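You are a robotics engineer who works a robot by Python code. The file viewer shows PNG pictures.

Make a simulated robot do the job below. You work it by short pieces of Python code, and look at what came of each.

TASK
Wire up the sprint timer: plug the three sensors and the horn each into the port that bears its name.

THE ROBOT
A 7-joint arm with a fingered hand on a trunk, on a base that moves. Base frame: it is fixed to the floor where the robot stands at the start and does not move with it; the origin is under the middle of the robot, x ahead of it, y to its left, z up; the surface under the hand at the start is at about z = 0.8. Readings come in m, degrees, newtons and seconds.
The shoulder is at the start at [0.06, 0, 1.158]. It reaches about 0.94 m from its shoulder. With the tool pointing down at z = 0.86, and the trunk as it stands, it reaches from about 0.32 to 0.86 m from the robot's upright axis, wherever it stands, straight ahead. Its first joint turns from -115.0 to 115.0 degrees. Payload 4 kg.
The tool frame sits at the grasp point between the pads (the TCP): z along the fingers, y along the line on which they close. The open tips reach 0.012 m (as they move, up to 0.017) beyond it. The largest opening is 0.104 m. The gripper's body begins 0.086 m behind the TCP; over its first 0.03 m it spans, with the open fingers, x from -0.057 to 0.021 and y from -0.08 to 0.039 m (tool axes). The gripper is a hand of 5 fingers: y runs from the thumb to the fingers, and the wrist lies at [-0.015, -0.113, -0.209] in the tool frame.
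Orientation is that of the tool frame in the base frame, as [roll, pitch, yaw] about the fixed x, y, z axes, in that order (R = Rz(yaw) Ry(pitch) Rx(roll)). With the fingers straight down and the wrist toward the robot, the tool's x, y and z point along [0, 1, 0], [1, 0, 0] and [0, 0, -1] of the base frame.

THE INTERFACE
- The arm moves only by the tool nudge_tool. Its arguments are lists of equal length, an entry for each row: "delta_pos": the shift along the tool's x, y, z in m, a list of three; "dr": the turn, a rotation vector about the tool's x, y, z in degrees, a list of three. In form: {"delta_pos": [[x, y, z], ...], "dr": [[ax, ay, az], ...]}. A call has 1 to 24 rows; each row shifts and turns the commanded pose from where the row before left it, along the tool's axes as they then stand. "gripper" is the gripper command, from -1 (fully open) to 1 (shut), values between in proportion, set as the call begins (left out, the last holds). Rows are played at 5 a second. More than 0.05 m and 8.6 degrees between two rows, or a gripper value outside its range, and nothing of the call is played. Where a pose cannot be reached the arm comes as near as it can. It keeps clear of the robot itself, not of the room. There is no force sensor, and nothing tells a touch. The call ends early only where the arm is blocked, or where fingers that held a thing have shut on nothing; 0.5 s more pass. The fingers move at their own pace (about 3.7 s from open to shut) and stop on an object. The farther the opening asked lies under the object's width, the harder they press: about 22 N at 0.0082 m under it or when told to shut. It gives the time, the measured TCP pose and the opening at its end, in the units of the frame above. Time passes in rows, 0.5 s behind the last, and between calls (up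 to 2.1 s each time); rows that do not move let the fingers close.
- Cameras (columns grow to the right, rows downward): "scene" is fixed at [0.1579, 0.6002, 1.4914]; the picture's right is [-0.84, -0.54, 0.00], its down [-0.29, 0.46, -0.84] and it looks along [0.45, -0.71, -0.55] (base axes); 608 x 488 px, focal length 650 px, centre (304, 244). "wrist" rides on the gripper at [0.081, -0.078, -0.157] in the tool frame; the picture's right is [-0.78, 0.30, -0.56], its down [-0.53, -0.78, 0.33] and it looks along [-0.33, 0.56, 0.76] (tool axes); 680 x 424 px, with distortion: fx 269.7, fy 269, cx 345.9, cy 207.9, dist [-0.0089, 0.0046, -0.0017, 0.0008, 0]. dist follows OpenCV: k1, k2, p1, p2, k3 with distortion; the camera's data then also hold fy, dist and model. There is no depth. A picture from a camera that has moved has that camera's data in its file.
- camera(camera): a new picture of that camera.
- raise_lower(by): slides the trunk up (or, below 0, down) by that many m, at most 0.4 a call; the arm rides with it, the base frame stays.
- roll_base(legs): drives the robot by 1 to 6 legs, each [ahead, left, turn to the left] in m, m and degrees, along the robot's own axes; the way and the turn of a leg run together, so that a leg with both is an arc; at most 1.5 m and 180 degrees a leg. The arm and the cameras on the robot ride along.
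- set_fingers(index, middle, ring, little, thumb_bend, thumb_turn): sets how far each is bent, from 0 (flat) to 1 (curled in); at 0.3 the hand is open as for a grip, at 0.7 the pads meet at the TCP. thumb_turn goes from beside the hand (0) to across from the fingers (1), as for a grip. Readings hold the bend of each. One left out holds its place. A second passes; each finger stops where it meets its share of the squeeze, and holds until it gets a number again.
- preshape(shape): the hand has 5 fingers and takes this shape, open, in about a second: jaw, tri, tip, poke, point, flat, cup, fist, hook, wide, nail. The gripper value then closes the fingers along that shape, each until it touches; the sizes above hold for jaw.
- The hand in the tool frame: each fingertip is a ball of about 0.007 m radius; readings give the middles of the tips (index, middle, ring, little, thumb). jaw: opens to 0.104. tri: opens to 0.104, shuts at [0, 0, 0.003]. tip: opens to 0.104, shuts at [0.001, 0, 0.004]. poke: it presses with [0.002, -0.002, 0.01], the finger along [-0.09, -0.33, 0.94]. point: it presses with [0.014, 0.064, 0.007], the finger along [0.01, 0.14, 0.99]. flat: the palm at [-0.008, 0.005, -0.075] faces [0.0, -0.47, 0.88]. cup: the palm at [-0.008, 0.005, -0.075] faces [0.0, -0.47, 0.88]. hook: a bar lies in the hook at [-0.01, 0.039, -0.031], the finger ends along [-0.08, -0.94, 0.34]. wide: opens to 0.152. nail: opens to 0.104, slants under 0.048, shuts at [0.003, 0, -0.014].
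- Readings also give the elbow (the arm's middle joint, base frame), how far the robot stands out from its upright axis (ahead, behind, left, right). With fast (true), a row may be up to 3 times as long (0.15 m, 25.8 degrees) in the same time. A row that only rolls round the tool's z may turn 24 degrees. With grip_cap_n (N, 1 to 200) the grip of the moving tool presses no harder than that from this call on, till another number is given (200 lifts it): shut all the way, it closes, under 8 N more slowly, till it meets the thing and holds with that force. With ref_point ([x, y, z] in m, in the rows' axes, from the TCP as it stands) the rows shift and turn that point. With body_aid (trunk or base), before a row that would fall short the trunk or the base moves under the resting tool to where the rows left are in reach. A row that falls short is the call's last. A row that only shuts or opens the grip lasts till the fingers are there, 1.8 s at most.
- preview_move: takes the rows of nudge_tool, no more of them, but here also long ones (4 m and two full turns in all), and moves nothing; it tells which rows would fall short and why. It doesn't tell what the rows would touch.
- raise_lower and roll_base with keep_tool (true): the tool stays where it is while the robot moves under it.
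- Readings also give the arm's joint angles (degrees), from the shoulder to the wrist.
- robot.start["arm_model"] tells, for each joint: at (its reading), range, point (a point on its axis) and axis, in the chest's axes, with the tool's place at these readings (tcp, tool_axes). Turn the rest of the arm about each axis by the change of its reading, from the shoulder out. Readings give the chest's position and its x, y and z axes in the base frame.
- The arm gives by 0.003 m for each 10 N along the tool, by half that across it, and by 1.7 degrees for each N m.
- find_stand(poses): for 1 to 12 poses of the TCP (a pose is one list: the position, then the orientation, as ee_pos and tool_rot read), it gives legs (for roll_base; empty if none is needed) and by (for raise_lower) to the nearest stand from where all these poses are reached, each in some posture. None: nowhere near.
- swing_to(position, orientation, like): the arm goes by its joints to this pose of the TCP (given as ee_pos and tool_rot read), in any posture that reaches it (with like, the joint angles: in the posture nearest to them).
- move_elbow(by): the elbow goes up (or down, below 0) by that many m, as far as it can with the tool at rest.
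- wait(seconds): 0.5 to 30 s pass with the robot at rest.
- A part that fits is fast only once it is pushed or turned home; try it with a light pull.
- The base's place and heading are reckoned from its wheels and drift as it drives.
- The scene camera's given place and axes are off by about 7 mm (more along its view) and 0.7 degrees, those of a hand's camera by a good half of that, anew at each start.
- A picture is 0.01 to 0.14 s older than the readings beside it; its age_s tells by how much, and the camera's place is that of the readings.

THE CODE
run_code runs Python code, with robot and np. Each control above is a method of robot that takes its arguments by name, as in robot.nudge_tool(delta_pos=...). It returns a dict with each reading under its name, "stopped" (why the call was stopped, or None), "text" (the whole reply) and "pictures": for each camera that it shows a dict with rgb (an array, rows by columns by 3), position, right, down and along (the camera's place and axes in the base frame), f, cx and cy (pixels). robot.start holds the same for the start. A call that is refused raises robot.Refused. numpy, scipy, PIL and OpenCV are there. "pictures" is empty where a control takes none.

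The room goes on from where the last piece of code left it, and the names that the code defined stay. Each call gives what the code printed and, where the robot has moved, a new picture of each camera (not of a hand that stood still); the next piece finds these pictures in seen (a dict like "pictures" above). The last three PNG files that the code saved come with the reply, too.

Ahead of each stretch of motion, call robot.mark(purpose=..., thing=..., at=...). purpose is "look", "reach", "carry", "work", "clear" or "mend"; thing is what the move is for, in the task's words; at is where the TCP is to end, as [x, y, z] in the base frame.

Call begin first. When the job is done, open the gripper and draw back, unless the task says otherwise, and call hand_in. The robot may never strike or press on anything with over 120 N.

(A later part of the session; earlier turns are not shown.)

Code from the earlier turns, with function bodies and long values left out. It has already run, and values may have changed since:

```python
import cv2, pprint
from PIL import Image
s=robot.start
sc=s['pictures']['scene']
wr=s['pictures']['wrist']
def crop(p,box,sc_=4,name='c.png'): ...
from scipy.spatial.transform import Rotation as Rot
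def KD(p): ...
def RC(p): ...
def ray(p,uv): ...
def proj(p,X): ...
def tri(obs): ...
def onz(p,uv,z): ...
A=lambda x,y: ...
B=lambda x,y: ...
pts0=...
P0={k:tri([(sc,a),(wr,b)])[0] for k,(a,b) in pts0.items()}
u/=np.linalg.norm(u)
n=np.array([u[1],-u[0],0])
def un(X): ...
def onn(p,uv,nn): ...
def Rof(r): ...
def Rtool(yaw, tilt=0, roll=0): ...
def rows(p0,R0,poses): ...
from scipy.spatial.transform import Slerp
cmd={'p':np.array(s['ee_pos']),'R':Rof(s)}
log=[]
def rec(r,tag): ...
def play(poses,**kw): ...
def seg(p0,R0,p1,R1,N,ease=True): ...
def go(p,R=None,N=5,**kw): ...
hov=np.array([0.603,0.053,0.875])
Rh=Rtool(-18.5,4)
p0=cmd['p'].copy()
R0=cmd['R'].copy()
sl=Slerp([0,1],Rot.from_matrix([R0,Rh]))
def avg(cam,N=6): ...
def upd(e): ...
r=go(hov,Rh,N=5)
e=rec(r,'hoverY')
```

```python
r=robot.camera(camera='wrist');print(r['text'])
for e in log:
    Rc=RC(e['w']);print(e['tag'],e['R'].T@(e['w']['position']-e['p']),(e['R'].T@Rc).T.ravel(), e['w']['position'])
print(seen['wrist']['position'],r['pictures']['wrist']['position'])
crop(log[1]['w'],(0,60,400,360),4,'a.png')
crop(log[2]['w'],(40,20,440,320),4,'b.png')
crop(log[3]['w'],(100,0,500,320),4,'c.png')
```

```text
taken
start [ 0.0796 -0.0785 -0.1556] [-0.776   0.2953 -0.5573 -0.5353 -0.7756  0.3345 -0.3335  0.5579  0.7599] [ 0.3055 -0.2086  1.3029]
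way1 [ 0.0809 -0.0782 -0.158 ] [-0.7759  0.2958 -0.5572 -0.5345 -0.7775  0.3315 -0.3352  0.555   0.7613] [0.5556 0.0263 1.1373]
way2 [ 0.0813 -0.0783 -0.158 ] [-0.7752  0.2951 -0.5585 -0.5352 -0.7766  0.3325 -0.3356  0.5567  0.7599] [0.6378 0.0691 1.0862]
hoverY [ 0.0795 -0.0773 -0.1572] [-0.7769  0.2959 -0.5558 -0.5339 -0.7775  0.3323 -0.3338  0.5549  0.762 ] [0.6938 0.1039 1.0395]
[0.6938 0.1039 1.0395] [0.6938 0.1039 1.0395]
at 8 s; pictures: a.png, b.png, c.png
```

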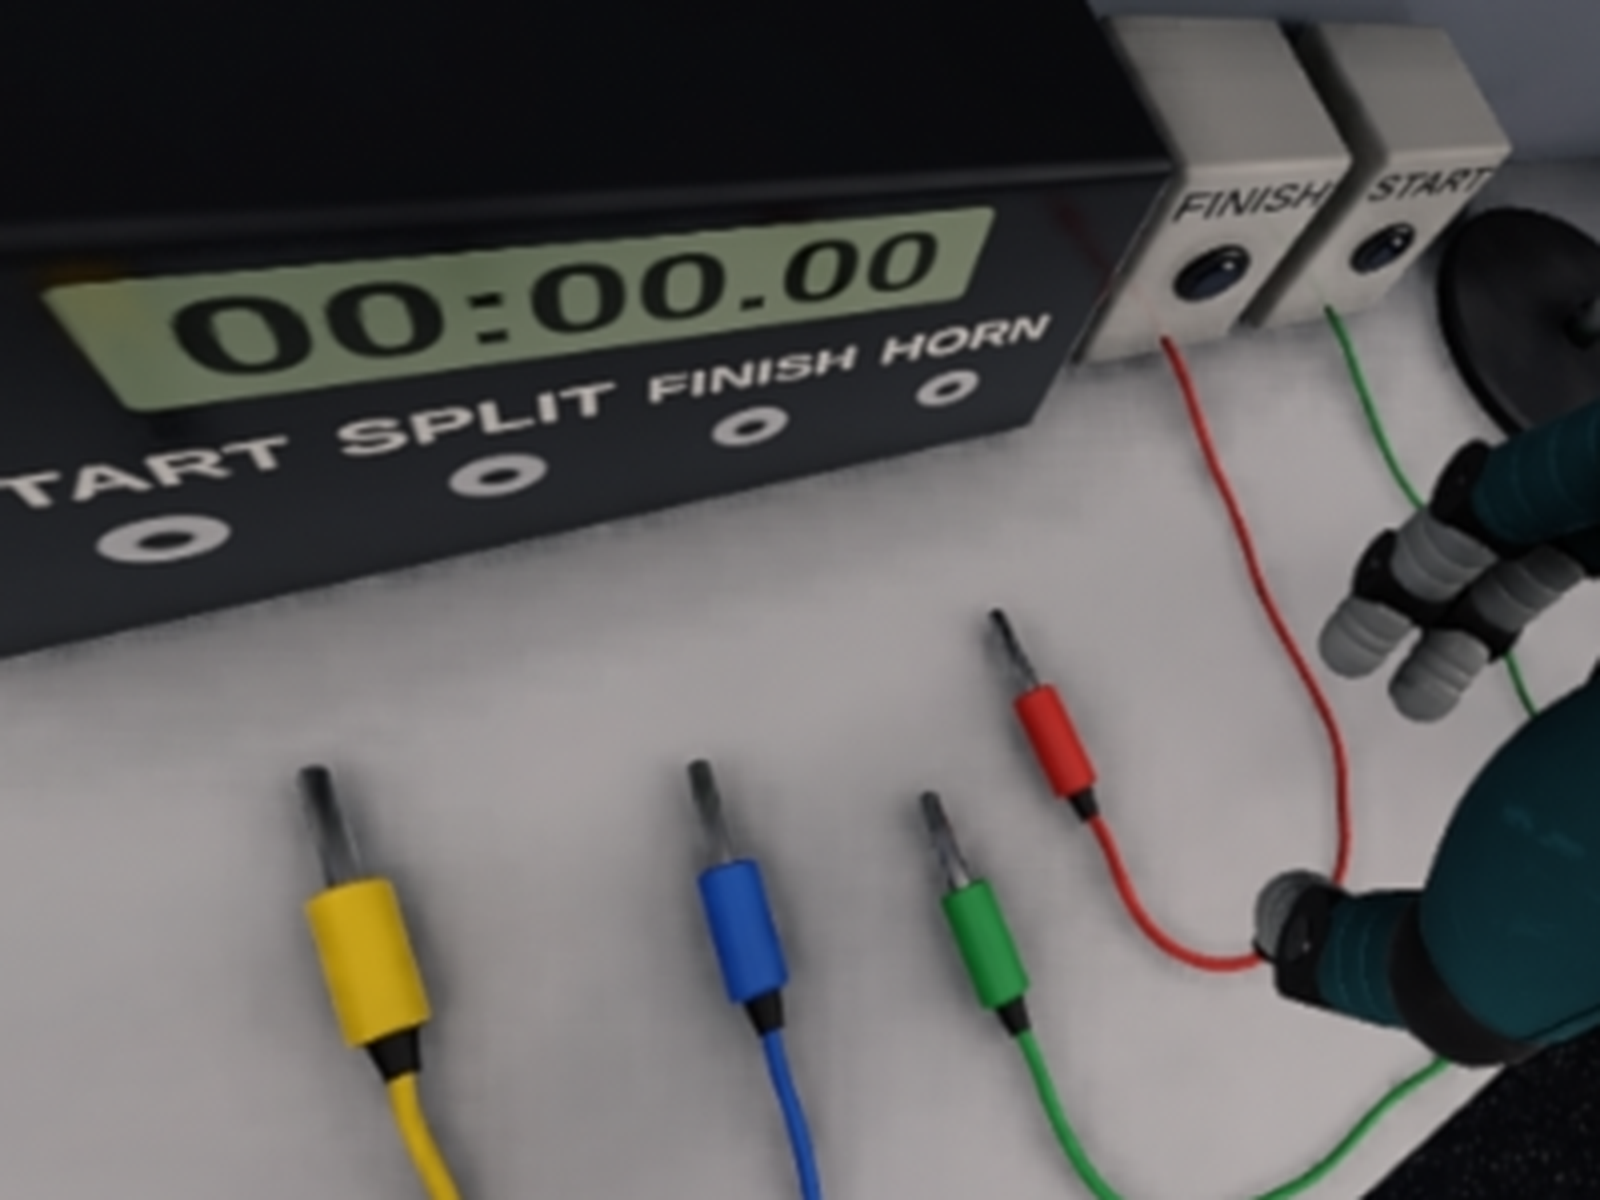

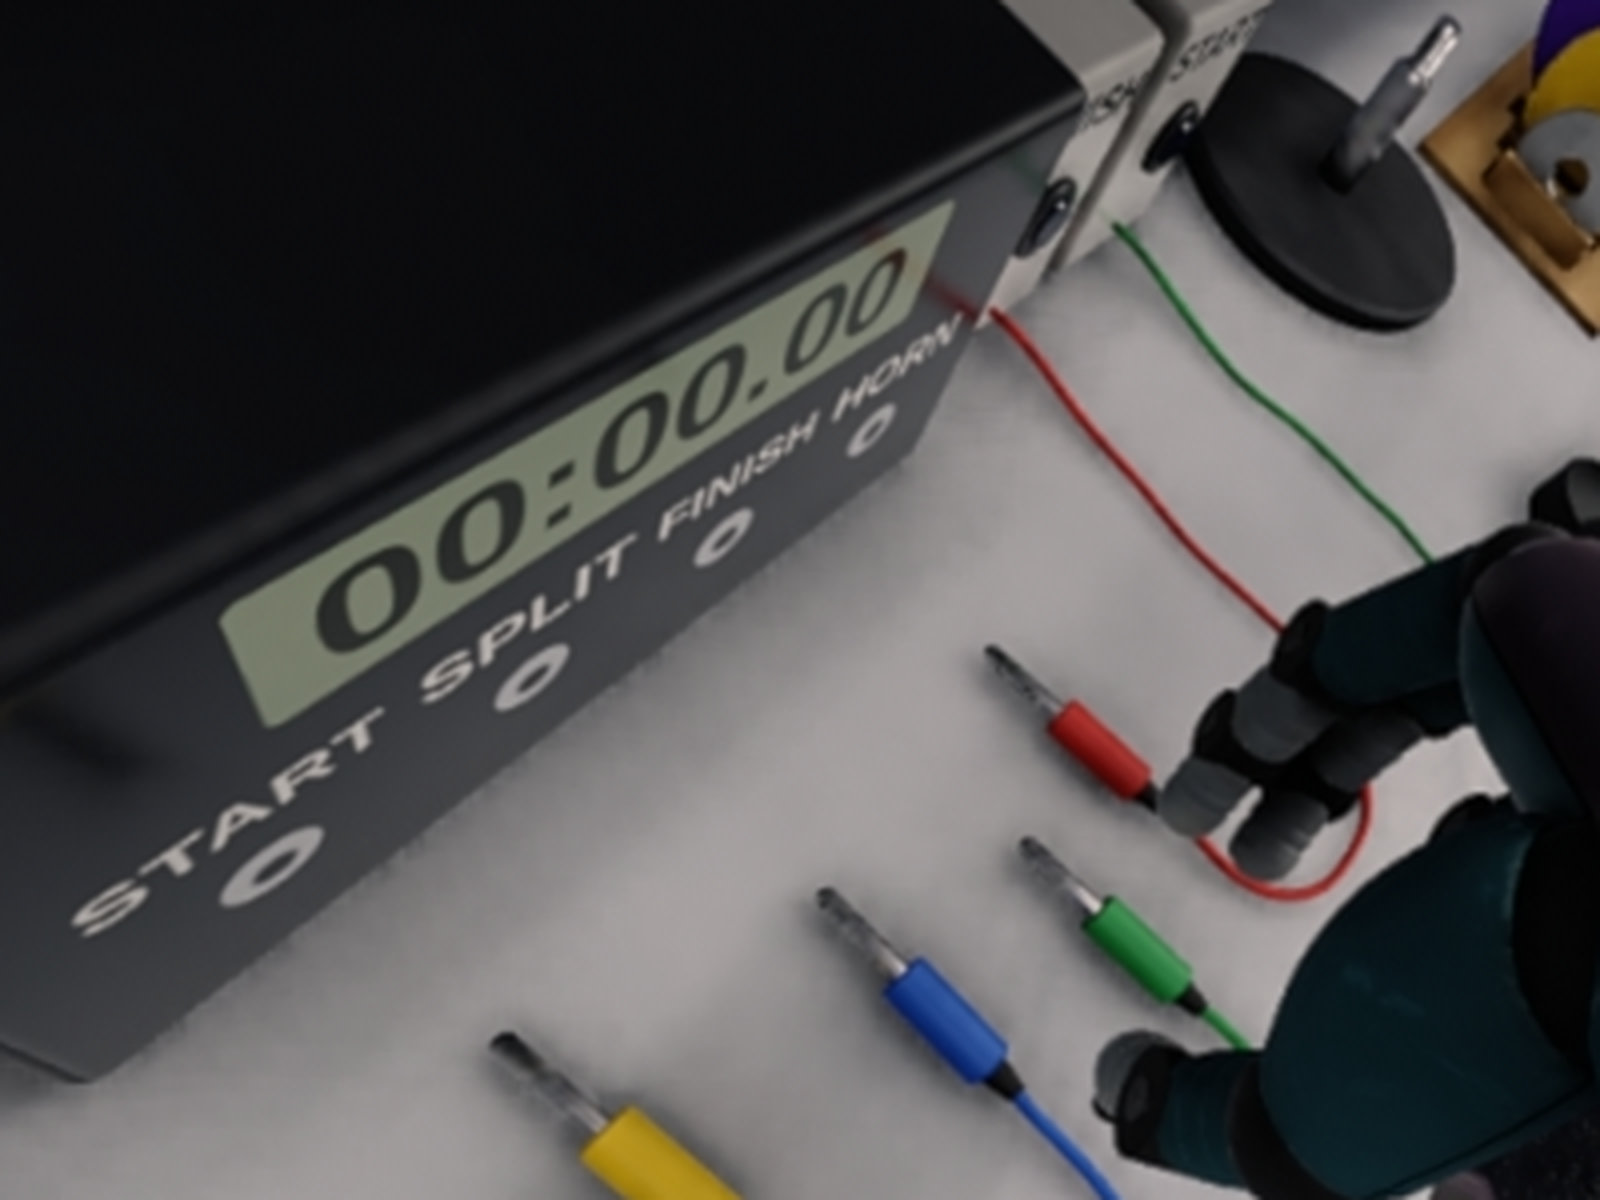

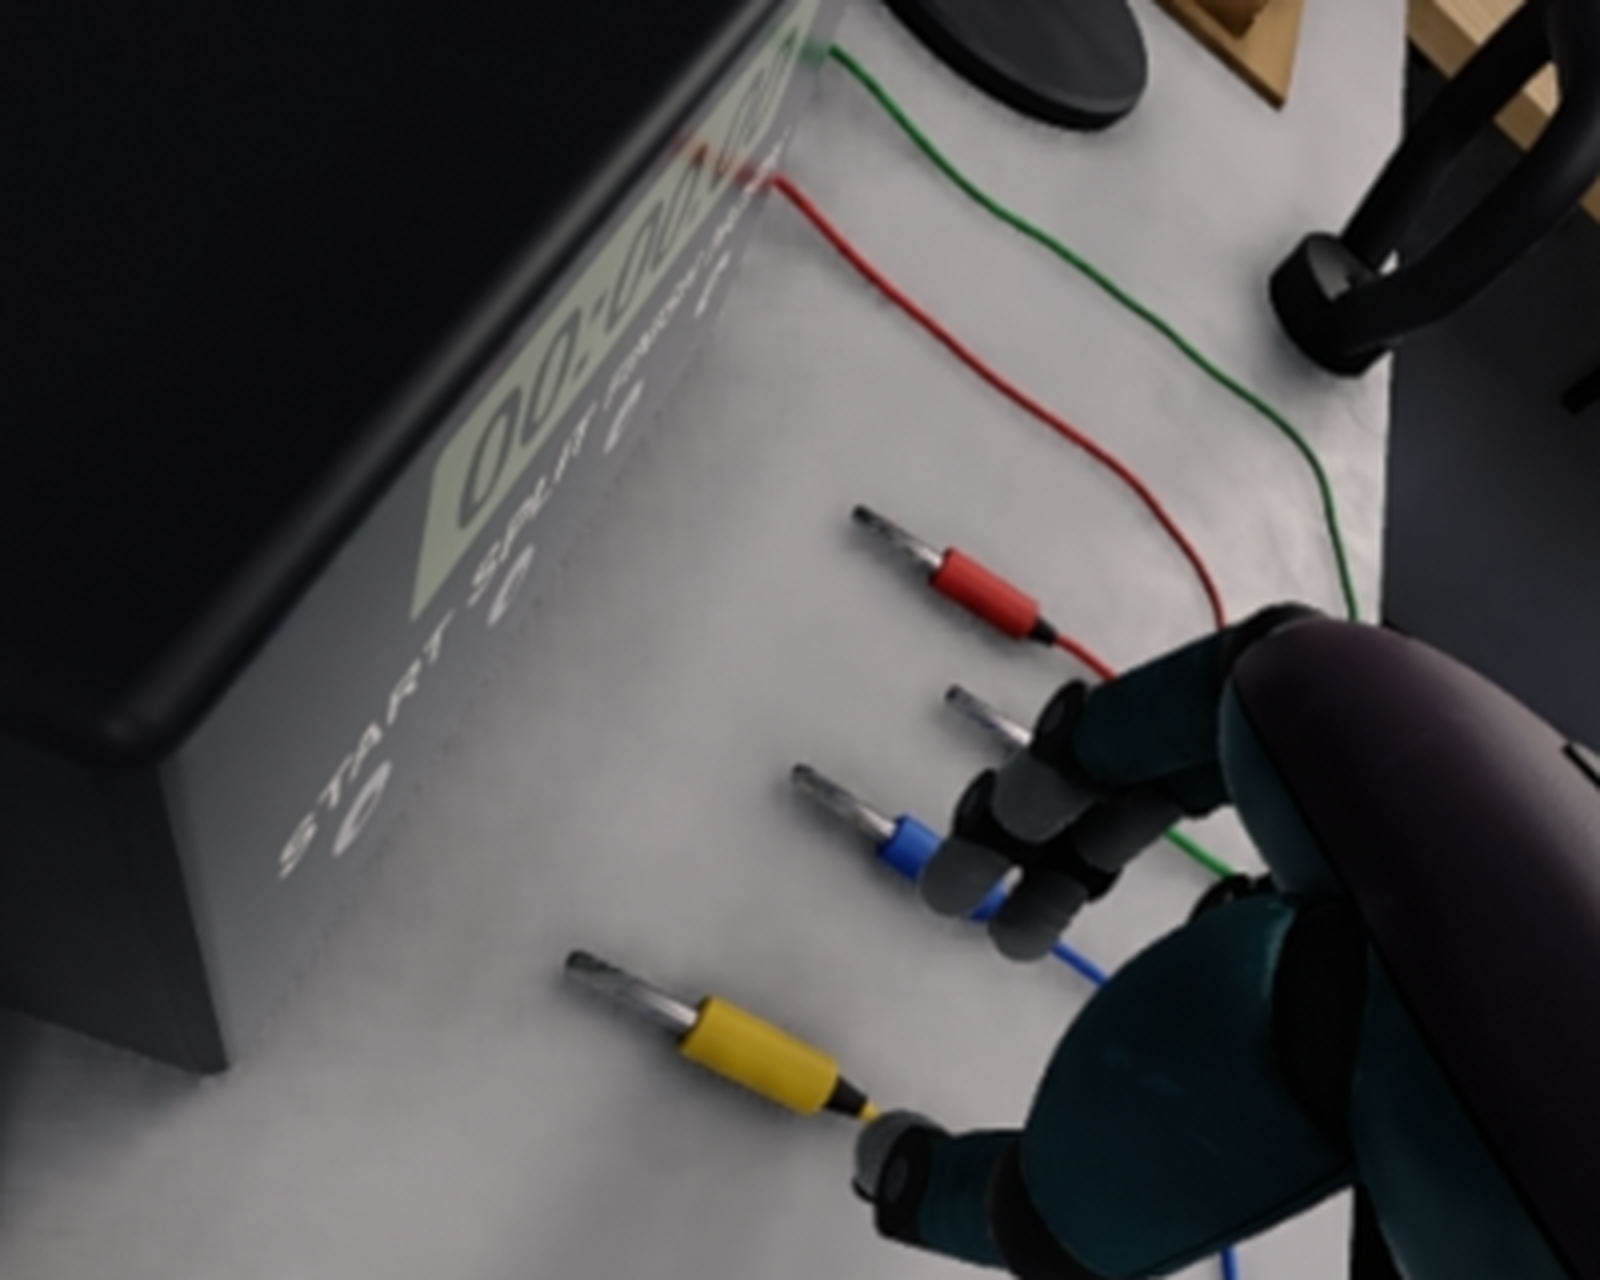

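```python
for e in log:
    Rc=RC(e['w']);print(e['tag'],e['cR'].T@(e['w']['position']-e['cp']),(e['cR'].T@Rc).T.ravel())
from scipy import ndimage as ndi, optimize as opt
def ringfit(p,X0,uv0,show=None):
    # fit blurred ring template (projected from the face plane), returns the image of the ring centre
    g=p['rgb'].astype(float).mean(2)
    c=proj(p,X0)[0]; J=np.array([(proj(p,X0+u*1e-3)[0]-proj(p,X0-u*1e-3)[0])/2,(proj(p,X0+[0,0,1e-3])[0]-proj(p,X0-[0,0,1e-3])[0])/2]).T
    src=np.array([[-12,-12],[12,-12],[12,12],[-12,12]],np.float32)
    dst=(proj(p,[X0+u*a*1e-3+np.array([0,0,b*1e-3]) for a,b in src])-c).astype(np.float32)
    H=cv2.getPerspectiveTransform(dst,src)
    W=int(np.abs(dst).max())+4
    x0,y0=int(round(uv0[0])),int(round(uv0[1]))
    xs=np.arange(max(0,x0-W),x0+W+1);ys=np.arange(max(0,y0-W),y0+W+1)
    patch=g[np.ix_(ys,xs)];S=4
    fx=(xs[:,None]+(np.arange(S)+.5)/S-.5).ravel();fy=(ys[:,None]+(np.arange(S)+.5)/S-.5).ravel()
    def rad(X,Y,cx,cy):
        q=np.stack([X-cx,Y-cy,np.ones_like(X)],-1)@H.T; return np.hypot(q[...,0]/q[...,2],q[...,1]/q[...,2])
    FX,FY=np.meshgrid(fx,fy);PX,PY=np.meshgrid(xs*1.,ys*1.)
    m=rad(PX,PY,*uv0)<13.5
    def f(q):
        rr=rad(FX,FY,q[0],q[1]);t=1/(1+np.exp(np.clip((rr-q[2])/.25,-30,30)));h=1/(1+np.exp(np.clip((rr-q[3])/.25,-30,30)))
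        D=lambda t:ndi.gaussian_filter(t,0.6*S).reshape(len(ys),S,len(xs),S).mean((1,3))[m]
        Am=np.c_[D(t),D(h),np.ones(m.sum())];co=np.linalg.lstsq(Am,patch[m],rcond=None)[0]
        return Am@co-patch[m]
    q=opt.least_squares(f,[*uv0,9,3.8],diff_step=None,x_scale=1).x
    return q
C1=lambda x,y:(x/4-.5,60+y/4-.5);C2=lambda x,y:(40+x/4-.5,20+y/4-.5);C3=lambda x,y:(100+x/4-.5,y/4-.5)
PN=['pS','pSp','pF','pH']
views={'sc':log[1]['s'],0:log[0]['w'],1:log[1]['w'],2:log[2]['w'],3:log[3]['w']}
init={'sc':[pts0[k][0] for k in PN],0:[pts0[k][1] for k in PN],1:[C1(163,539),C1(498,475),C1(750,426),C1(947,388)],
2:[C2(272,866),C2(532,678),C2(724,537),C2(871,431)],3:[C3(362,808),C3(511,585),C3(623,418),C3(712,286)]}
obs={}
for v,p in views.items():
    for k,uv in zip(PN,init[v]):
        q=ringfit(p,P0[k],uv);obs[v,k]=q[:2];print(v,k,q,q[:2]-uv)
def cmask(p,col):
    a=p['rgb'].astype(float);R,G,Bl=a[...,0],a[...,1],a[...,2];S=a.sum(2)+30
    return {'y':(np.minimum(R,G)-Bl)/S,'b':(Bl-R)/S,'g':(G-R)/S,'r':(R-G)/S}[col]
```

```text
start [ 0.0796 -0.0785 -0.1556] [-0.776   0.2953 -0.5573 -0.5353 -0.7756  0.3345 -0.3335  0.5579  0.7599]
way1 [ 0.0799 -0.0785 -0.1568] [-0.7783  0.2964 -0.5534 -0.5333 -0.7774  0.3336 -0.3313  0.5548  0.7632]
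way2 [ 0.081  -0.079  -0.1582] [-0.7767  0.2916 -0.5583 -0.5333 -0.7762  0.3363 -0.3353  0.5589  0.7584]
hoverY [ 0.0813 -0.0771 -0.1592] [-0.7788  0.295  -0.5536 -0.5327 -0.7769  0.3355 -0.3312  0.5562  0.7622]
sc pS [207.9066 324.7466   9.2098   4.1347] [0.2066 0.0466]
sc pSp [236.0784 309.3608   9.369    4.1018] [0.1784 0.0608]
sc pF [262.5902 294.7311   9.2531   4.116 ] [-0.1098  0.2311]
sc pH [287.5483 281.0385   9.1803   4.1932] [ 0.2483 -0.0615]
0 pS [170.6211  52.8341   9.4571   4.0521] [-0.0789  0.1341]
0 pSp [194.2059  76.7795   9.4897   3.8621] [-0.0941  0.0795]
0 pF [216.8199  99.8108   9.5163   3.7882] [-0.0801  0.1108]
0 pH [238.5686 121.8202   9.4046   3.8607] [0.0686 0.1202]
1 pS [ 41.0528 194.4338   9.2976   3.9449] [0.8028 0.1838]
1 pSp [124.35   178.4758   9.3708   3.8123] [0.35   0.2258]
1 pF [187.2139 166.2585   9.392    3.9438] [0.2139 0.2585]
1 pH [236.5556 156.6539   9.3763   3.9628] [0.3056 0.1539]
2 pS [108.0887 236.0564   9.4244   4.0687] [0.5887 0.0564]
2 pSp [172.7501 188.9265   9.4422   4.1418] [ 0.2501 -0.0735]
2 pF [220.576  154.0172   9.4036   4.1484] [0.076  0.2672]
2 pH [257.4727 127.107    9.3184   4.251 ] [ 0.2227 -0.143 ]
3 pS [190.2349 201.3926   9.1862   4.2502] [ 0.2349 -0.1074]
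3 pSp [227.2315 145.7336   9.1047   4.3493] [-0.0185 -0.0164]
3 pF [255.3833 103.5006   9.1473   4.5956] [ 0.1333 -0.4994]
3 pH [277.4849  70.5202   9.0749   5.1026] [-0.0151 -0.4798]
at 8 s; pictures: none, as the robot has not moved
```

```python
def centroid(p,col,uv,ks):
    S=4;x0,y0=int(uv[0])-30,int(uv[1])-30
    m=cmask(p,col)[y0:y0+61,x0:x0+61];m=cv2.resize(m,None,fx=S,fy=S,interpolation=cv2.INTER_CUBIC)
    c=(int((uv[1]-y0+.5)*S),int((uv[0]-x0+.5)*S))
    b=(m>0.5*m[c]).astype(np.uint8);b=cv2.morphologyEx(b,cv2.MORPH_OPEN,cv2.getStructuringElement(cv2.MORPH_ELLIPSE,(ks,ks)))
    l,_=ndi.label(b);yy,xx=np.nonzero(l==l[c]);return np.array([(xx.mean()+.5)/S-.5+x0,(yy.mean()+.5)/S-.5+y0])
bi={'sc':{c:pts0[c+'body'][0] for c in 'ybgr'},0:{c:pts0[c+'body'][1] for c in 'ybgr'},
1:dict(y=C1(367,960),b=C1(743,930),g=C1(985,945),r=C1(1055,740)),2:dict(y=C2(665,1190),b=C2(946,1020),g=C2(1138,948),r=C2(1100,750)),3:dict(y=C3(759,1055),r=C3(985,592))}
for v,d in bi.items():
    for c,uv in d.items():
        obs[v,c+'body']=centroid(views[v],c,uv,9);print(v,c,obs[v,c+'body']-uv)
man={1:dict(ytip=C1(313,768),btip=C1(697,762),gtip=C1(928,793),rtip=C1(995,610),yend=C1(402,1078),bend=C1(769,1031),gend=C1(1019,1032),rend=C1(1091,818),redroot=C1(1165,339),greenroot=C1(1329,309)),
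2:dict(ytip=C2(499,1039),btip=C2(822,891),gtip=C2(1024,841),rtip=C2(988,649),bend=C2(1018,1094),gend=C2(1201,1010),redroot=C2(992,312),greenroot=C2(1115,225)),
3:dict(ytip=C3(568,961),btip=C3(795,771),gtip=C3(948,691),rtip=C3(854,512),yend=C3(863,1107),rend=C3(1055,637),redroot=C3(775,179),greenroot=C3(831,49))}
for v,d in man.items():
    for k,uv in d.items(): obs[v,k]=np.array(uv)
for k in pts0:
    if k.endswith(('tip','end','root')): obs['sc',k]=np.array(pts0[k][0]);obs[0,k]=np.array(pts0[k][1])
def corr(p,d):
    q=dict(p);R=RC(p);q['position']=p['position']+R@d[:3];R=R@Rot.from_rotvec(d[3:]).as_matrix()
    q['right'],q['down'],q['along']=R.T;return q
def BA(sp=0.0007,sr=0.1,verbose=True):
    names=sorted({k for v,k in obs if k not in PN});wv=[v for v in views if v!='sc']
    def unpack(x):
        he=x[:6];se=x[6:12];t=x[12:17];i=17
        pv={v:x[i+6*j:i+6*j+6] for j,v in enumerate(wv)};i+=6*len(wv)
        P={k:x[i+3*j:i+3*j+3] for j,k in enumerate(names)}
        uu=np.array([-np.sin(t[3]),np.cos(t[3]),0])
        for j,k in enumerate(PN):P[k]=t[:3]-uu*t[4]*j
        cams={v:corr(views[v],he+pv[v]) for v in wv};cams['sc']=corr(views['sc'],se)
        return he,se,t,pv,P,cams
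    def f(x):
        he,se,t,pv,P,cams=unpack(x);res=[]
        for v in cams:
            ks=[k for vv,k in obs if vv==v]
            e=proj(cams[v],[P[k] for k in ks])-np.array([obs[v,k] for k in ks])
            res.append((e/np.array([0.12 if k in PN else 0.3 if k.endswith('body') else 0.5 for k in ks])[:,None]).ravel())
        res+= [he[:3]/.003,he[3:]/np.radians(.35),se[:3]/.007,se[3:]/np.radians(.6)]
        for v in wv: res+=[pv[v][:3]/sp,pv[v][3:]/np.radians(sr)]
        return np.concatenate(res)
    x0=np.r_[np.zeros(12),P0['pS'],np.radians(-14.3),.055,np.zeros(6*len(wv)),np.concatenate([P0[k] for k in names])]
    o=opt.least_squares(f,x0,x_scale=1e-3,loss='soft_l1',f_scale=2)
    sd=np.sqrt(np.diag(np.linalg.inv(o.jac.T@o.jac)))
    out=unpack(o.x)
    if verbose:
        print('cost',2*o.cost,len(o.fun)-len(o.x));print('he',out[0],sd[:6]);print('se',out[1]);print('timer',out[2],np.degrees(out[2][3]),sd[12:17]);print(out[3])
    return out
for sp,sr in ((0.00005,0.005),(0.0007,0.1)):
    he,se,T,pv,P,cams=BA(sp,sr)
    for k in P:print(k,P[k],end='; ')
    print()
```

```text
sc y [-0.6124  0.1978]
sc b [-0.3098  0.1129]
sc g [-0.2714  0.0835]
sc r [-0.1836  0.4212]
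0 y [-0.0426  0.3276]
0 b [0.0385 0.2492]
0 g [-0.0815  0.1924]
0 r [0.0595 0.0741]
1 y [0.3421 0.4773]
1 b [0.0455 0.4116]
1 g [0.2133 0.2324]
1 r [0.0415 0.6268]
2 y [-0.1899 -1.9062]
2 b [0.2785 0.8922]
2 g [0.3059 1.204 ]
2 r [0.0965 0.629 ]
3 y [0.5619 0.7446]
3 r [0.2154 1.1869]
cost 212.03263380668352 121
he [0.0017 0.0042 0.0011 0.0007 0.0004 0.0019] [0.0016 0.0013 0.0023 0.0008 0.0019 0.002 ]
se [ 0.0135  0.0041  0.0026  0.0083 -0.0148  0.0095]
timer [ 0.7037  0.0246  0.8431 -0.2436  0.055 ] -13.954802219834432 [0.0006 0.0005 0.003  0.0019 0.0001]
{0: array([-0.,  0.,  0., -0.,  0., -0.]), 1: array([-0.    , -0.0001, -0.0001,  0.0001, -0.0001,  0.    ]), 2: array([ 0.0001,  0.0001,  0.0001, -0.0001,  0.0001, -0.    ]), 3: array([-0., -0., -0.,  0., -0., -0.])}
bbody [ 0.5728 -0.0098  0.8049]; bend [ 0.5484 -0.0001  0.8055]; btip [ 0.6162 -0.0271  0.8052]; gbody [ 0.5285 -0.0516  0.8048]; gend [ 0.5037 -0.0436  0.8047]; greenroot [ 0.6367 -0.3202  0.8109]; gtip [ 0.5731 -0.0667  0.8044]; rbody [ 0.5619 -0.1056  0.8047]; redroot [ 0.657  -0.2379  0.8111]; rend [ 0.5365 -0.099   0.8049]; rtip [ 0.6068 -0.1185  0.8044]; ybody [0.6168 0.047  0.8052]; yend [0.5914 0.0553 0.8054]; ytip [0.6611 0.0322 0.8048]; pS [0.7037 0.0246 0.8431]; pSp [ 0.6904 -0.0287  0.8431]; pF [ 0.6771 -0.0821  0.8431]; pH [ 0.6639 -0.1354  0.8431]; 
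cost 150.51467040444447 121
he [ 0.001   0.0026 -0.0012  0.0004  0.0044  0.0064] [0.002  0.0018 0.0024 0.0028 0.0024 0.0039]
se [ 0.0087  0.0028  0.0025  0.0098 -0.0107  0.012 ]
timer [ 0.705   0.0238  0.8462 -0.2477  0.0549] -14.191826431264007 [0.0013 0.0013 0.0032 0.0046 0.0002]
{0: array([-0.0001,  0.0001,  0.0002, -0.0015, -0.0004, -0.0001]), 1: array([ 0.0004, -0.0002, -0.0005,  0.0002,  0.0004, -0.0003]), 2: array([-0.0001,  0.0001,  0.0004, -0.0003,  0.0007,  0.0005]), 3: array([-0.0002,  0.0002, -0.0002,  0.0016, -0.0004,  0.0005])}
bbody [ 0.5743 -0.0101  0.8078]; bend [ 0.55   -0.0002  0.8084]; btip [ 0.6175 -0.0276  0.8083]; gbody [ 0.5298 -0.0516  0.8077]; gend [ 0.505  -0.0435  0.8076]; greenroot [ 0.6364 -0.3203  0.8147]; gtip [ 0.5742 -0.0669  0.8075]; rbody [ 0.5628 -0.1057  0.8079]; redroot [ 0.6571 -0.2383  0.8145]; rend [ 0.5375 -0.099   0.8082]; rtip [ 0.6076 -0.1188  0.8077]; ybody [0.6185 0.0464 0.8081]; yend [0.5932 0.0549 0.8083]; ytip [0.6626 0.0314 0.8079]; pS [0.705  0.0238 0.8462]; pSp [ 0.6916 -0.0294  0.8462]; pF [ 0.6781 -0.0827  0.8462]; pH [ 0.6646 -0.1359  0.8462];
at 8 s; pictures: none, as the robot has not moved
```

```python
from PIL import ImageDraw
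Rc_t=Rot.from_matrix([e['R'].T@RC(e['w']) for e in log]).mean().as_matrix()
pc_t=np.array([0.0808,-0.078,-0.1572])
def toolcam(p,d=np.zeros(6)):
    q=dict(p);q['position']=pc_t;q['right'],q['down'],q['along']=Rc_t.T;return corr(q,d)
def overlay(p,box,S,curves,name,gamma=1):
    a=(255*(p['rgb']/255.)**gamma).astype(np.uint8)
    im=Image.fromarray(a).crop(box);im=im.resize((im.width*S,im.height*S),Image.BICUBIC);d=ImageDraw.Draw(im)
    for pts,col in curves:
        for x,y in (np.atleast_2d(pts)+.5-box[:2])*S: d.ellipse([x-1.2,y-1.2,x+1.2,y+1.2],fill=col)
    im.save(name)
def ball(p,X,r=.007):
    d=X-p['position'];d=d/np.linalg.norm(d);a=np.cross(d,[1,0,0.1]);a/=np.linalg.norm(a);b=np.cross(d,a);t=np.linspace(0,6.28,40)
    return proj(p,np.vstack([X,X+r*(np.outer(np.cos(t),a)+np.outer(np.sin(t),b))]))
for i,nm in ((0,'a.png'),(1,'b.png')):
    e=log[i];cs=[]
    for d,col in ((np.zeros(6),'red'),(he,'lime')):
        for X in np.array(e['r']['fingertips'])[[0,1,2,4]]: cs.append((ball(toolcam(e['w'],d),X),col))
    overlay(e['w'],(280,160,420,370),7,cs,nm,0.7)
cs=[]
for i in (1,):
    e=log[i]
    for X in np.array(e['r']['fingertips'])[[0,1,4]]: cs.append((ball(cams['sc'],e['p']+e['R']@X),'lime'))
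e=log[3]
for X in np.array(e['r']['fingertips'])[[0,1,4]]: cs.append((ball(cams['sc'],e['p']+e['R']@X),'lime'))
overlay(e['s'],(190,280,320,390),9,cs,'c.png',0.7)
print(Rc_t@he[:3])
```

```text
[-0.0018 -0.0024 -0.0006]
at 8 s; pictures: a.png, b.png, c.png
```

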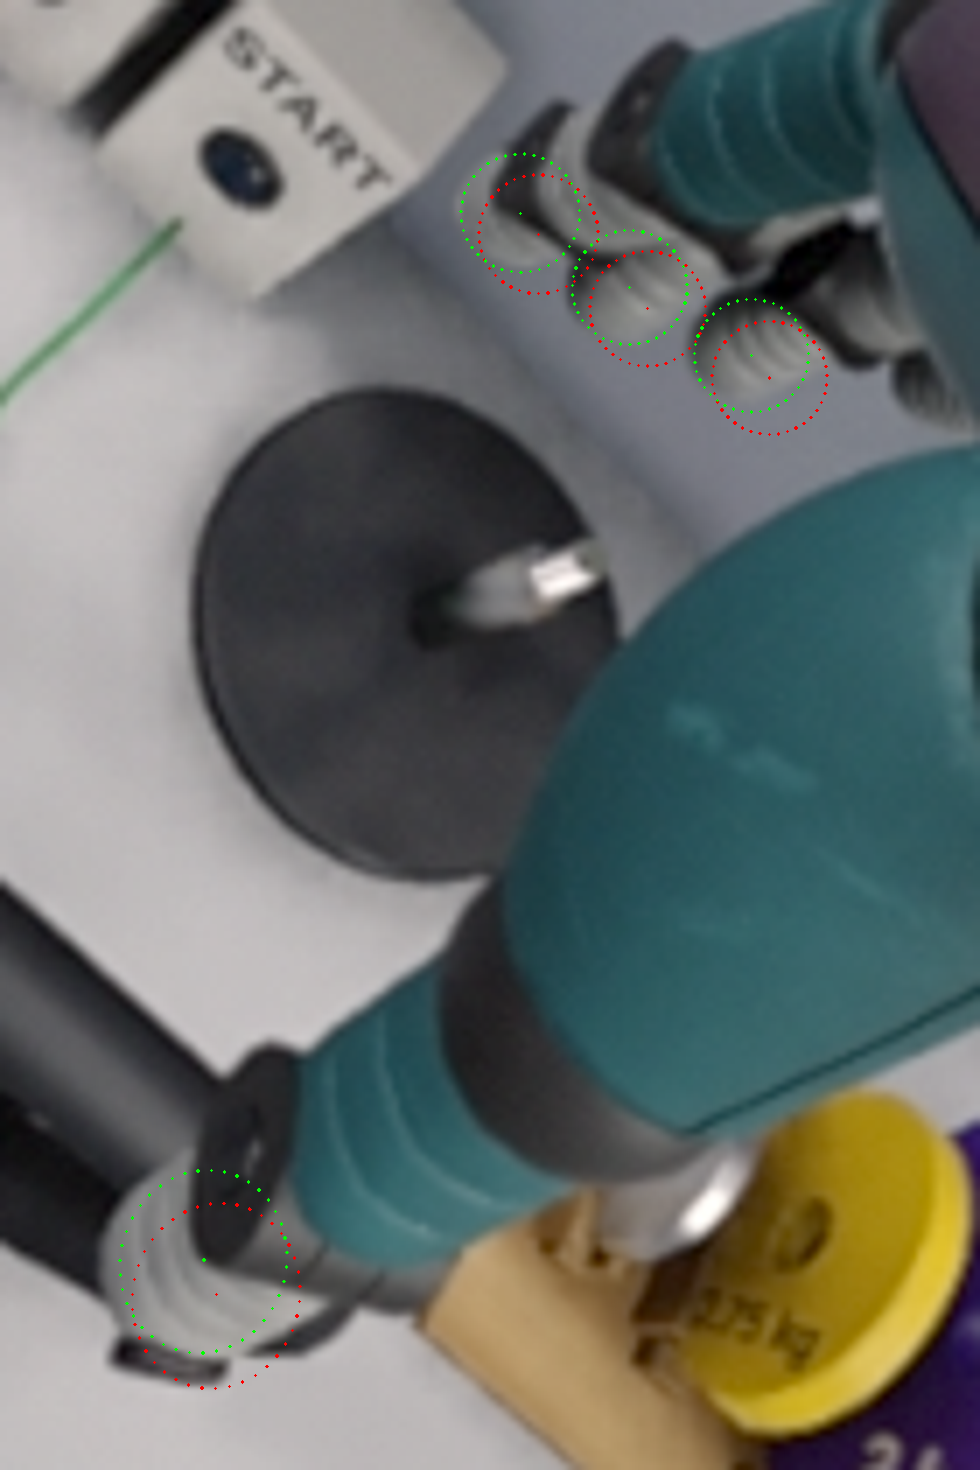

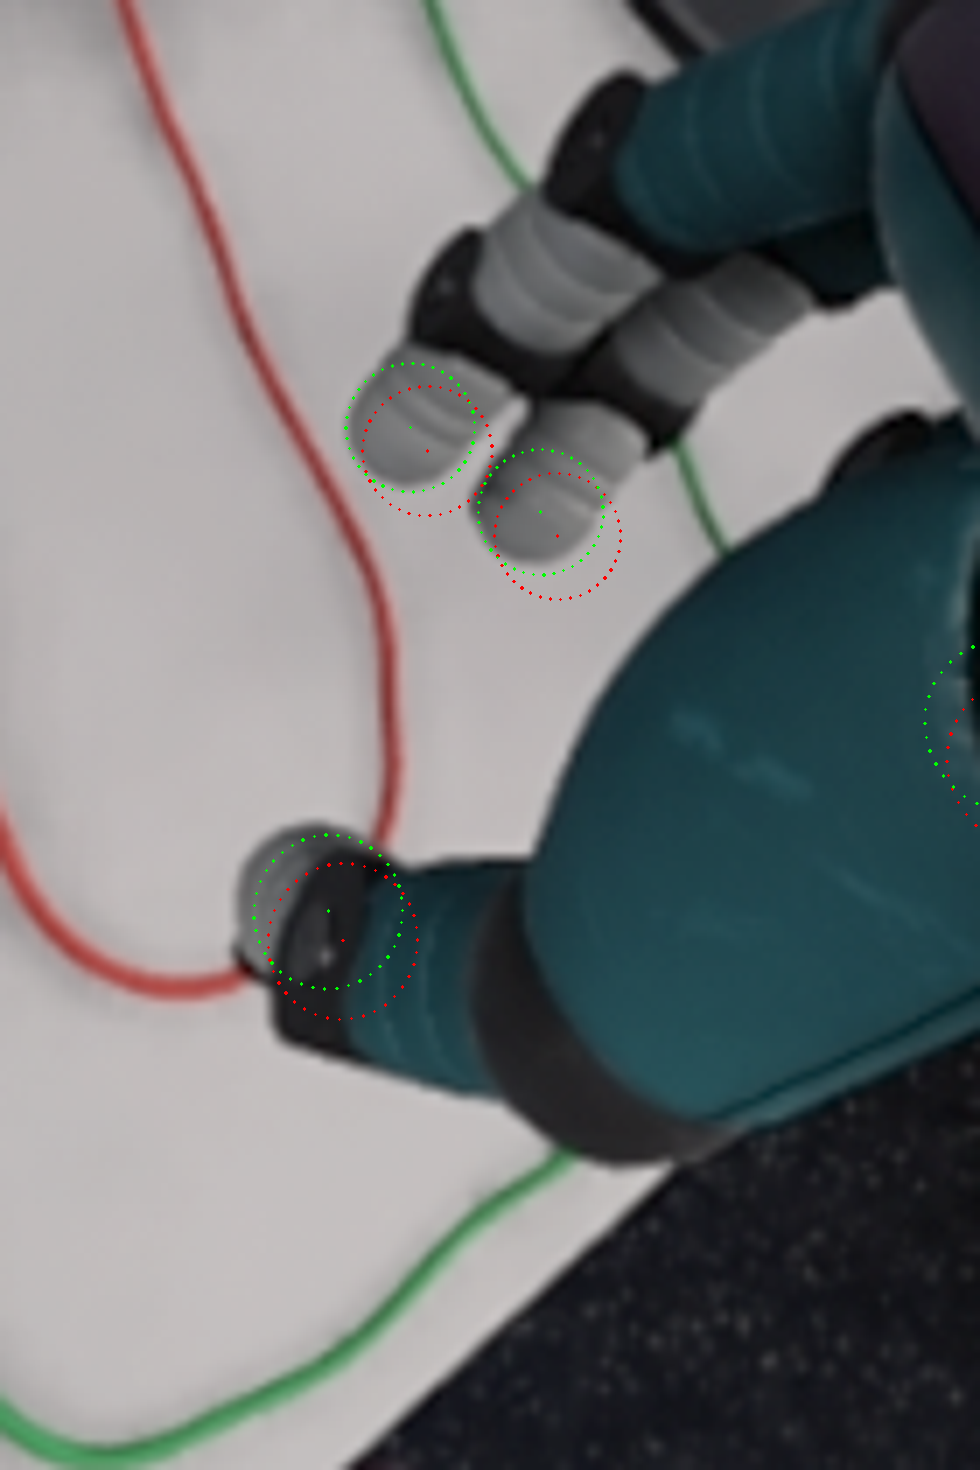

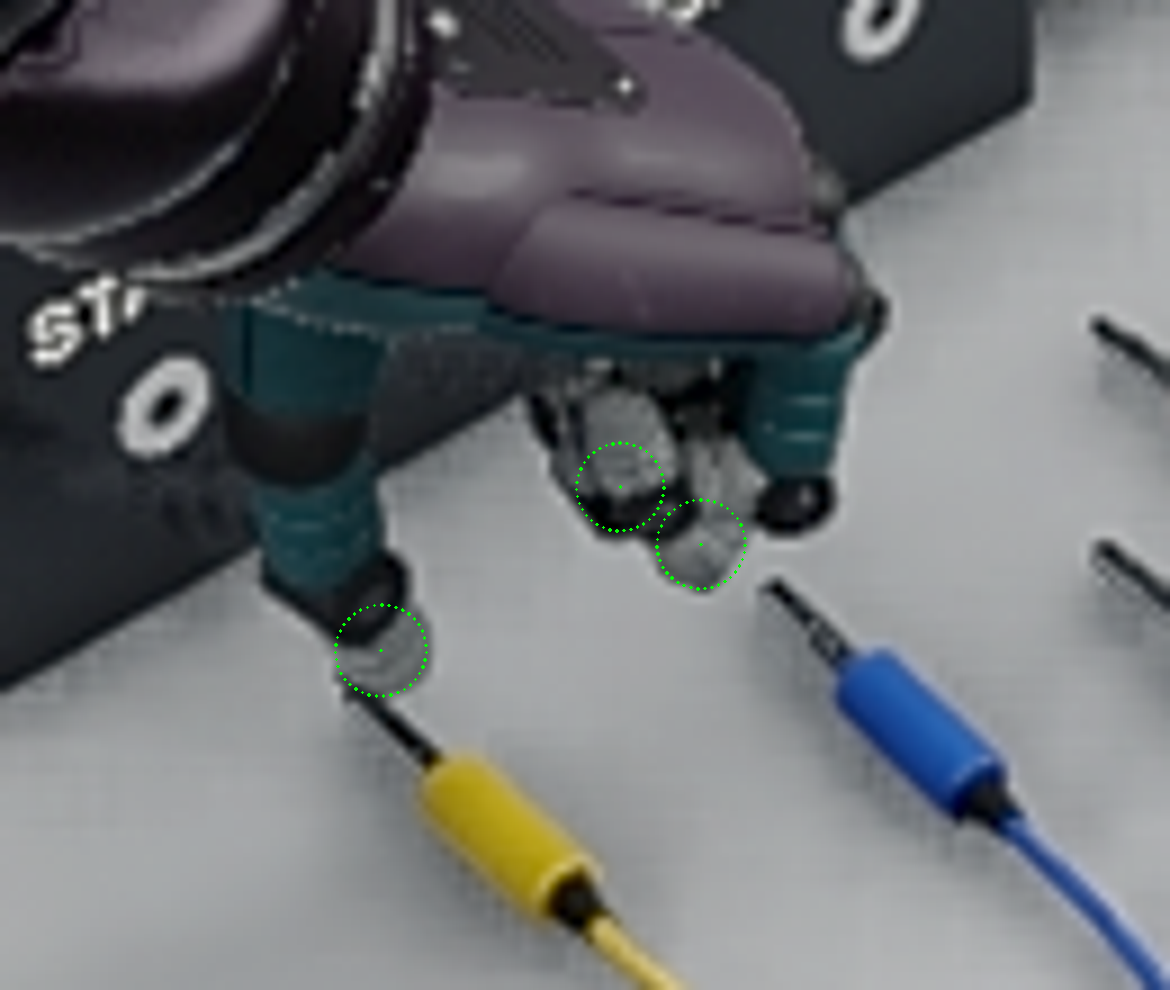

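```python
F7=lambda x,y:(280+x/7-.5,160+y/7-.5)
ftw=[(log[1]['r']['fingertips'][0],F7(408,424)),(np.array([-0.0095,0.0258,0.0039]),F7(535,503)),(log[1]['r']['fingertips'][4],F7(320,907)),
(log[0]['r']['fingertips'][0],F7(514,210)),(log[0]['r']['fingertips'][1],F7(625,290)),(log[0]['r']['fingertips'][2],F7(748,357)),(log[0]['r']['fingertips'][4],F7(197,1262))]
fts=[(3,log[3]['r']['fingertips'][4],(190+384/9-.5,280+654/9-.5)),(3,np.array([-0.0095,0.0258,0.0039]),(190+702/9-.5,280+547/9-.5))]
def wcam(pic,p,R,he):
    q=toolcam(pic,he);Rc=R@RC(q);q['position']=p+R@q['position'];q['right'],q['down'],q['along']=Rc.T;return q
rv=lambda v:Rot.from_rotvec(v).as_matrix()
vr=lambda M:Rot.from_matrix(M).as_rotvec()
def BA2(verbose=True):
    names=sorted({k for v,k in obs if k not in PN});wv=sorted({v for v,k in obs if v!='sc'})
    def unpack(x):
        he=x[:6];se=x[6:12];t=x[12:17];i=17
        pv={v:(log[v]['p']+x[i+6*j:i+6*j+3],rv(x[i+6*j+3:i+6*j+6])@log[v]['R']) for j,v in enumerate(wv)};i+=6*len(wv)
        P={k:x[i+3*j:i+3*j+3] for j,k in enumerate(names)}
        uu=np.array([-np.sin(t[3]),np.cos(t[3]),0])
        for j,k in enumerate(PN):P[k]=t[:3]-uu*t[4]*j
        cams={v:wcam(log[v]['w'],*pv[v],he) for v in wv};cams['sc']=corr(views['sc'],se)
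        return he,se,t,pv,P,cams
    def f(x):
        he,se,t,pv,P,cams=unpack(x);res=[]
        for v in cams:
            ks=[k for vv,k in obs if vv==v]
            e=proj(cams[v],[P[k] for k in ks])-np.array([obs[v,k] for k in ks])
            res.append((e/np.array([0.12 if k in PN else 0.35 if k.endswith('body') else 0.5 for k in ks])[:,None]).ravel())
        res+= [he[:3]/.003,he[3:]/np.radians(.35),se[:3]/.007,se[3:]/np.radians(.6),[(t[4]-.055)/.00005]]
        for v in wv:
            p,R=pv[v];e=log[v]
            res+=[(p-e['p'])/.0006,vr(R@e['R'].T)/np.radians(.1),(p+R@pc_t-e['w']['position'])/.0006,vr(R@Rc_t@RC(e['w']).T)/np.radians(.1)]
        res.append((proj(toolcam(log[0]['w'],he),[a for a,b in ftw])-np.array([b for a,b in ftw])).ravel()/1.0)
        for v,X,uv in fts: res.append((proj(cams['sc'],pv[v][0]+pv[v][1]@X)[0]-uv)/.6)
        return np.concatenate(res)
    x0=np.r_[he,se,T,np.zeros(6*len(wv)),np.concatenate([P[k] for k in names])]
    o=opt.least_squares(f,x0,x_scale=1e-3,loss='soft_l1',f_scale=2,max_nfev=15)
    sd=np.sqrt(np.diag(np.linalg.inv(o.jac.T@o.jac)))
    out=unpack(o.x)
    if verbose:
        print('cost',2*o.cost,len(o.fun)-len(o.x));print('he',out[0],sd[:6]);print('se',out[1]);print('timer',out[2],np.degrees(out[2][3]),sd[12:17])
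        for v in wv: print(v,'true-cmd',out[3][v][0]-log[v]['cp'],np.degrees(vr(out[3][v][1]@log[v]['cR'].T)).round(2))
    return out
he,se,T,pv,P,cams=BA2()
for k in P:print(k,P[k],end='; ')
def circ(c,a,r,N=24):
    b=np.cross(a,[0,0,1.]);b/=np.linalg.norm(b);d=np.cross(a,b);t=np.linspace(0,2*np.pi,N,endpoint=False)
    return c+r*(np.outer(np.cos(t),b)+np.outer(np.sin(t),d))
HL=.017;PL=.030;RB=.0075
def plugpts(c,a): return np.vstack([circ(c+a*HL,a,RB),circ(c-a*HL,a,RB),circ(c+a*(HL+PL),a,.0032,12),circ(c+a*(HL+PL/2),a,.0032,12)])
ax={c:(P[c+'tip']-P[c+'end'])/np.linalg.norm(P[c+'tip']-P[c+'end']) for c in 'ybgr'}
print({c:np.degrees(np.arctan2(a[1],a[0])) for c,a in ax.items()})
overlay(log[1]['w'],(50,230,210,350),9,[(proj(cams[1],plugpts(P[c+'body'],ax[c])),'red') for c in 'yb'],'a.png')
overlay(log[3]['w'],(225,215,335,300),12,[(proj(cams[3],plugpts(P[c+'body'],ax[c])),'red') for c in 'y'],'b.png')
crop(log[1]['w'],(15,160,155,220),10,'c.png')
```

```text
cost 166.36426015438917 164
he [ 0.0017  0.0025 -0.0016 -0.0007  0.0038  0.0054] [0.0004 0.0005 0.0007 0.002  0.0015 0.0023]
se [ 0.0073  0.0022  0.002   0.0092 -0.0094  0.0111]
timer [ 0.705   0.024   0.8461 -0.2474  0.055 ] -14.175955532394115 [0.0005 0.0005 0.0007 0.0028 0.    ]
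0 true-cmd [-0.0002 -0.0007 -0.0012] [ 0.   -0.01  0.01]
1 true-cmd [-0.0003  0.0005 -0.0006] [ 0.15 -0.23  0.03]
2 true-cmd [0.     0.0002 0.0007] [-0.25 -0.04 -0.14]
3 true-cmd [ 0.0013 -0.0012  0.0017] [-0.17 -0.24  0.01]
bbody [ 0.5741 -0.0099  0.8078]; bend [ 0.5498 -0.0001  0.8084]; btip [ 0.6174 -0.0274  0.8083]; gbody [ 0.5296 -0.0515  0.8077]; gend [ 0.5048 -0.0434  0.8076]; greenroot [ 0.6365 -0.3207  0.8142]; gtip [ 0.5741 -0.0668  0.8075]; rbody [ 0.5626 -0.1056  0.8078]; redroot [ 0.6572 -0.2385  0.8142]; rend [ 0.5373 -0.099   0.8082]; rtip [ 0.6075 -0.1188  0.8076]; ybody [0.6183 0.0466 0.8081]; yend [0.593  0.0551 0.8084]; ytip [0.6624 0.0317 0.8078]; pS [0.705  0.024  0.8461]; pSp [ 0.6915 -0.0293  0.8461]; pF [ 0.6781 -0.0826  0.8461]; pH [ 0.6646 -0.1359  0.8461]; {'y': np.float64(-18.615230820978443), 'b': np.float64(-22.035298501529613), 'g': np.float64(-18.713606545891288), 'r': np.float64(-15.758405348035602)}
at 8 s; pictures: a.png, b.png, c.png
```

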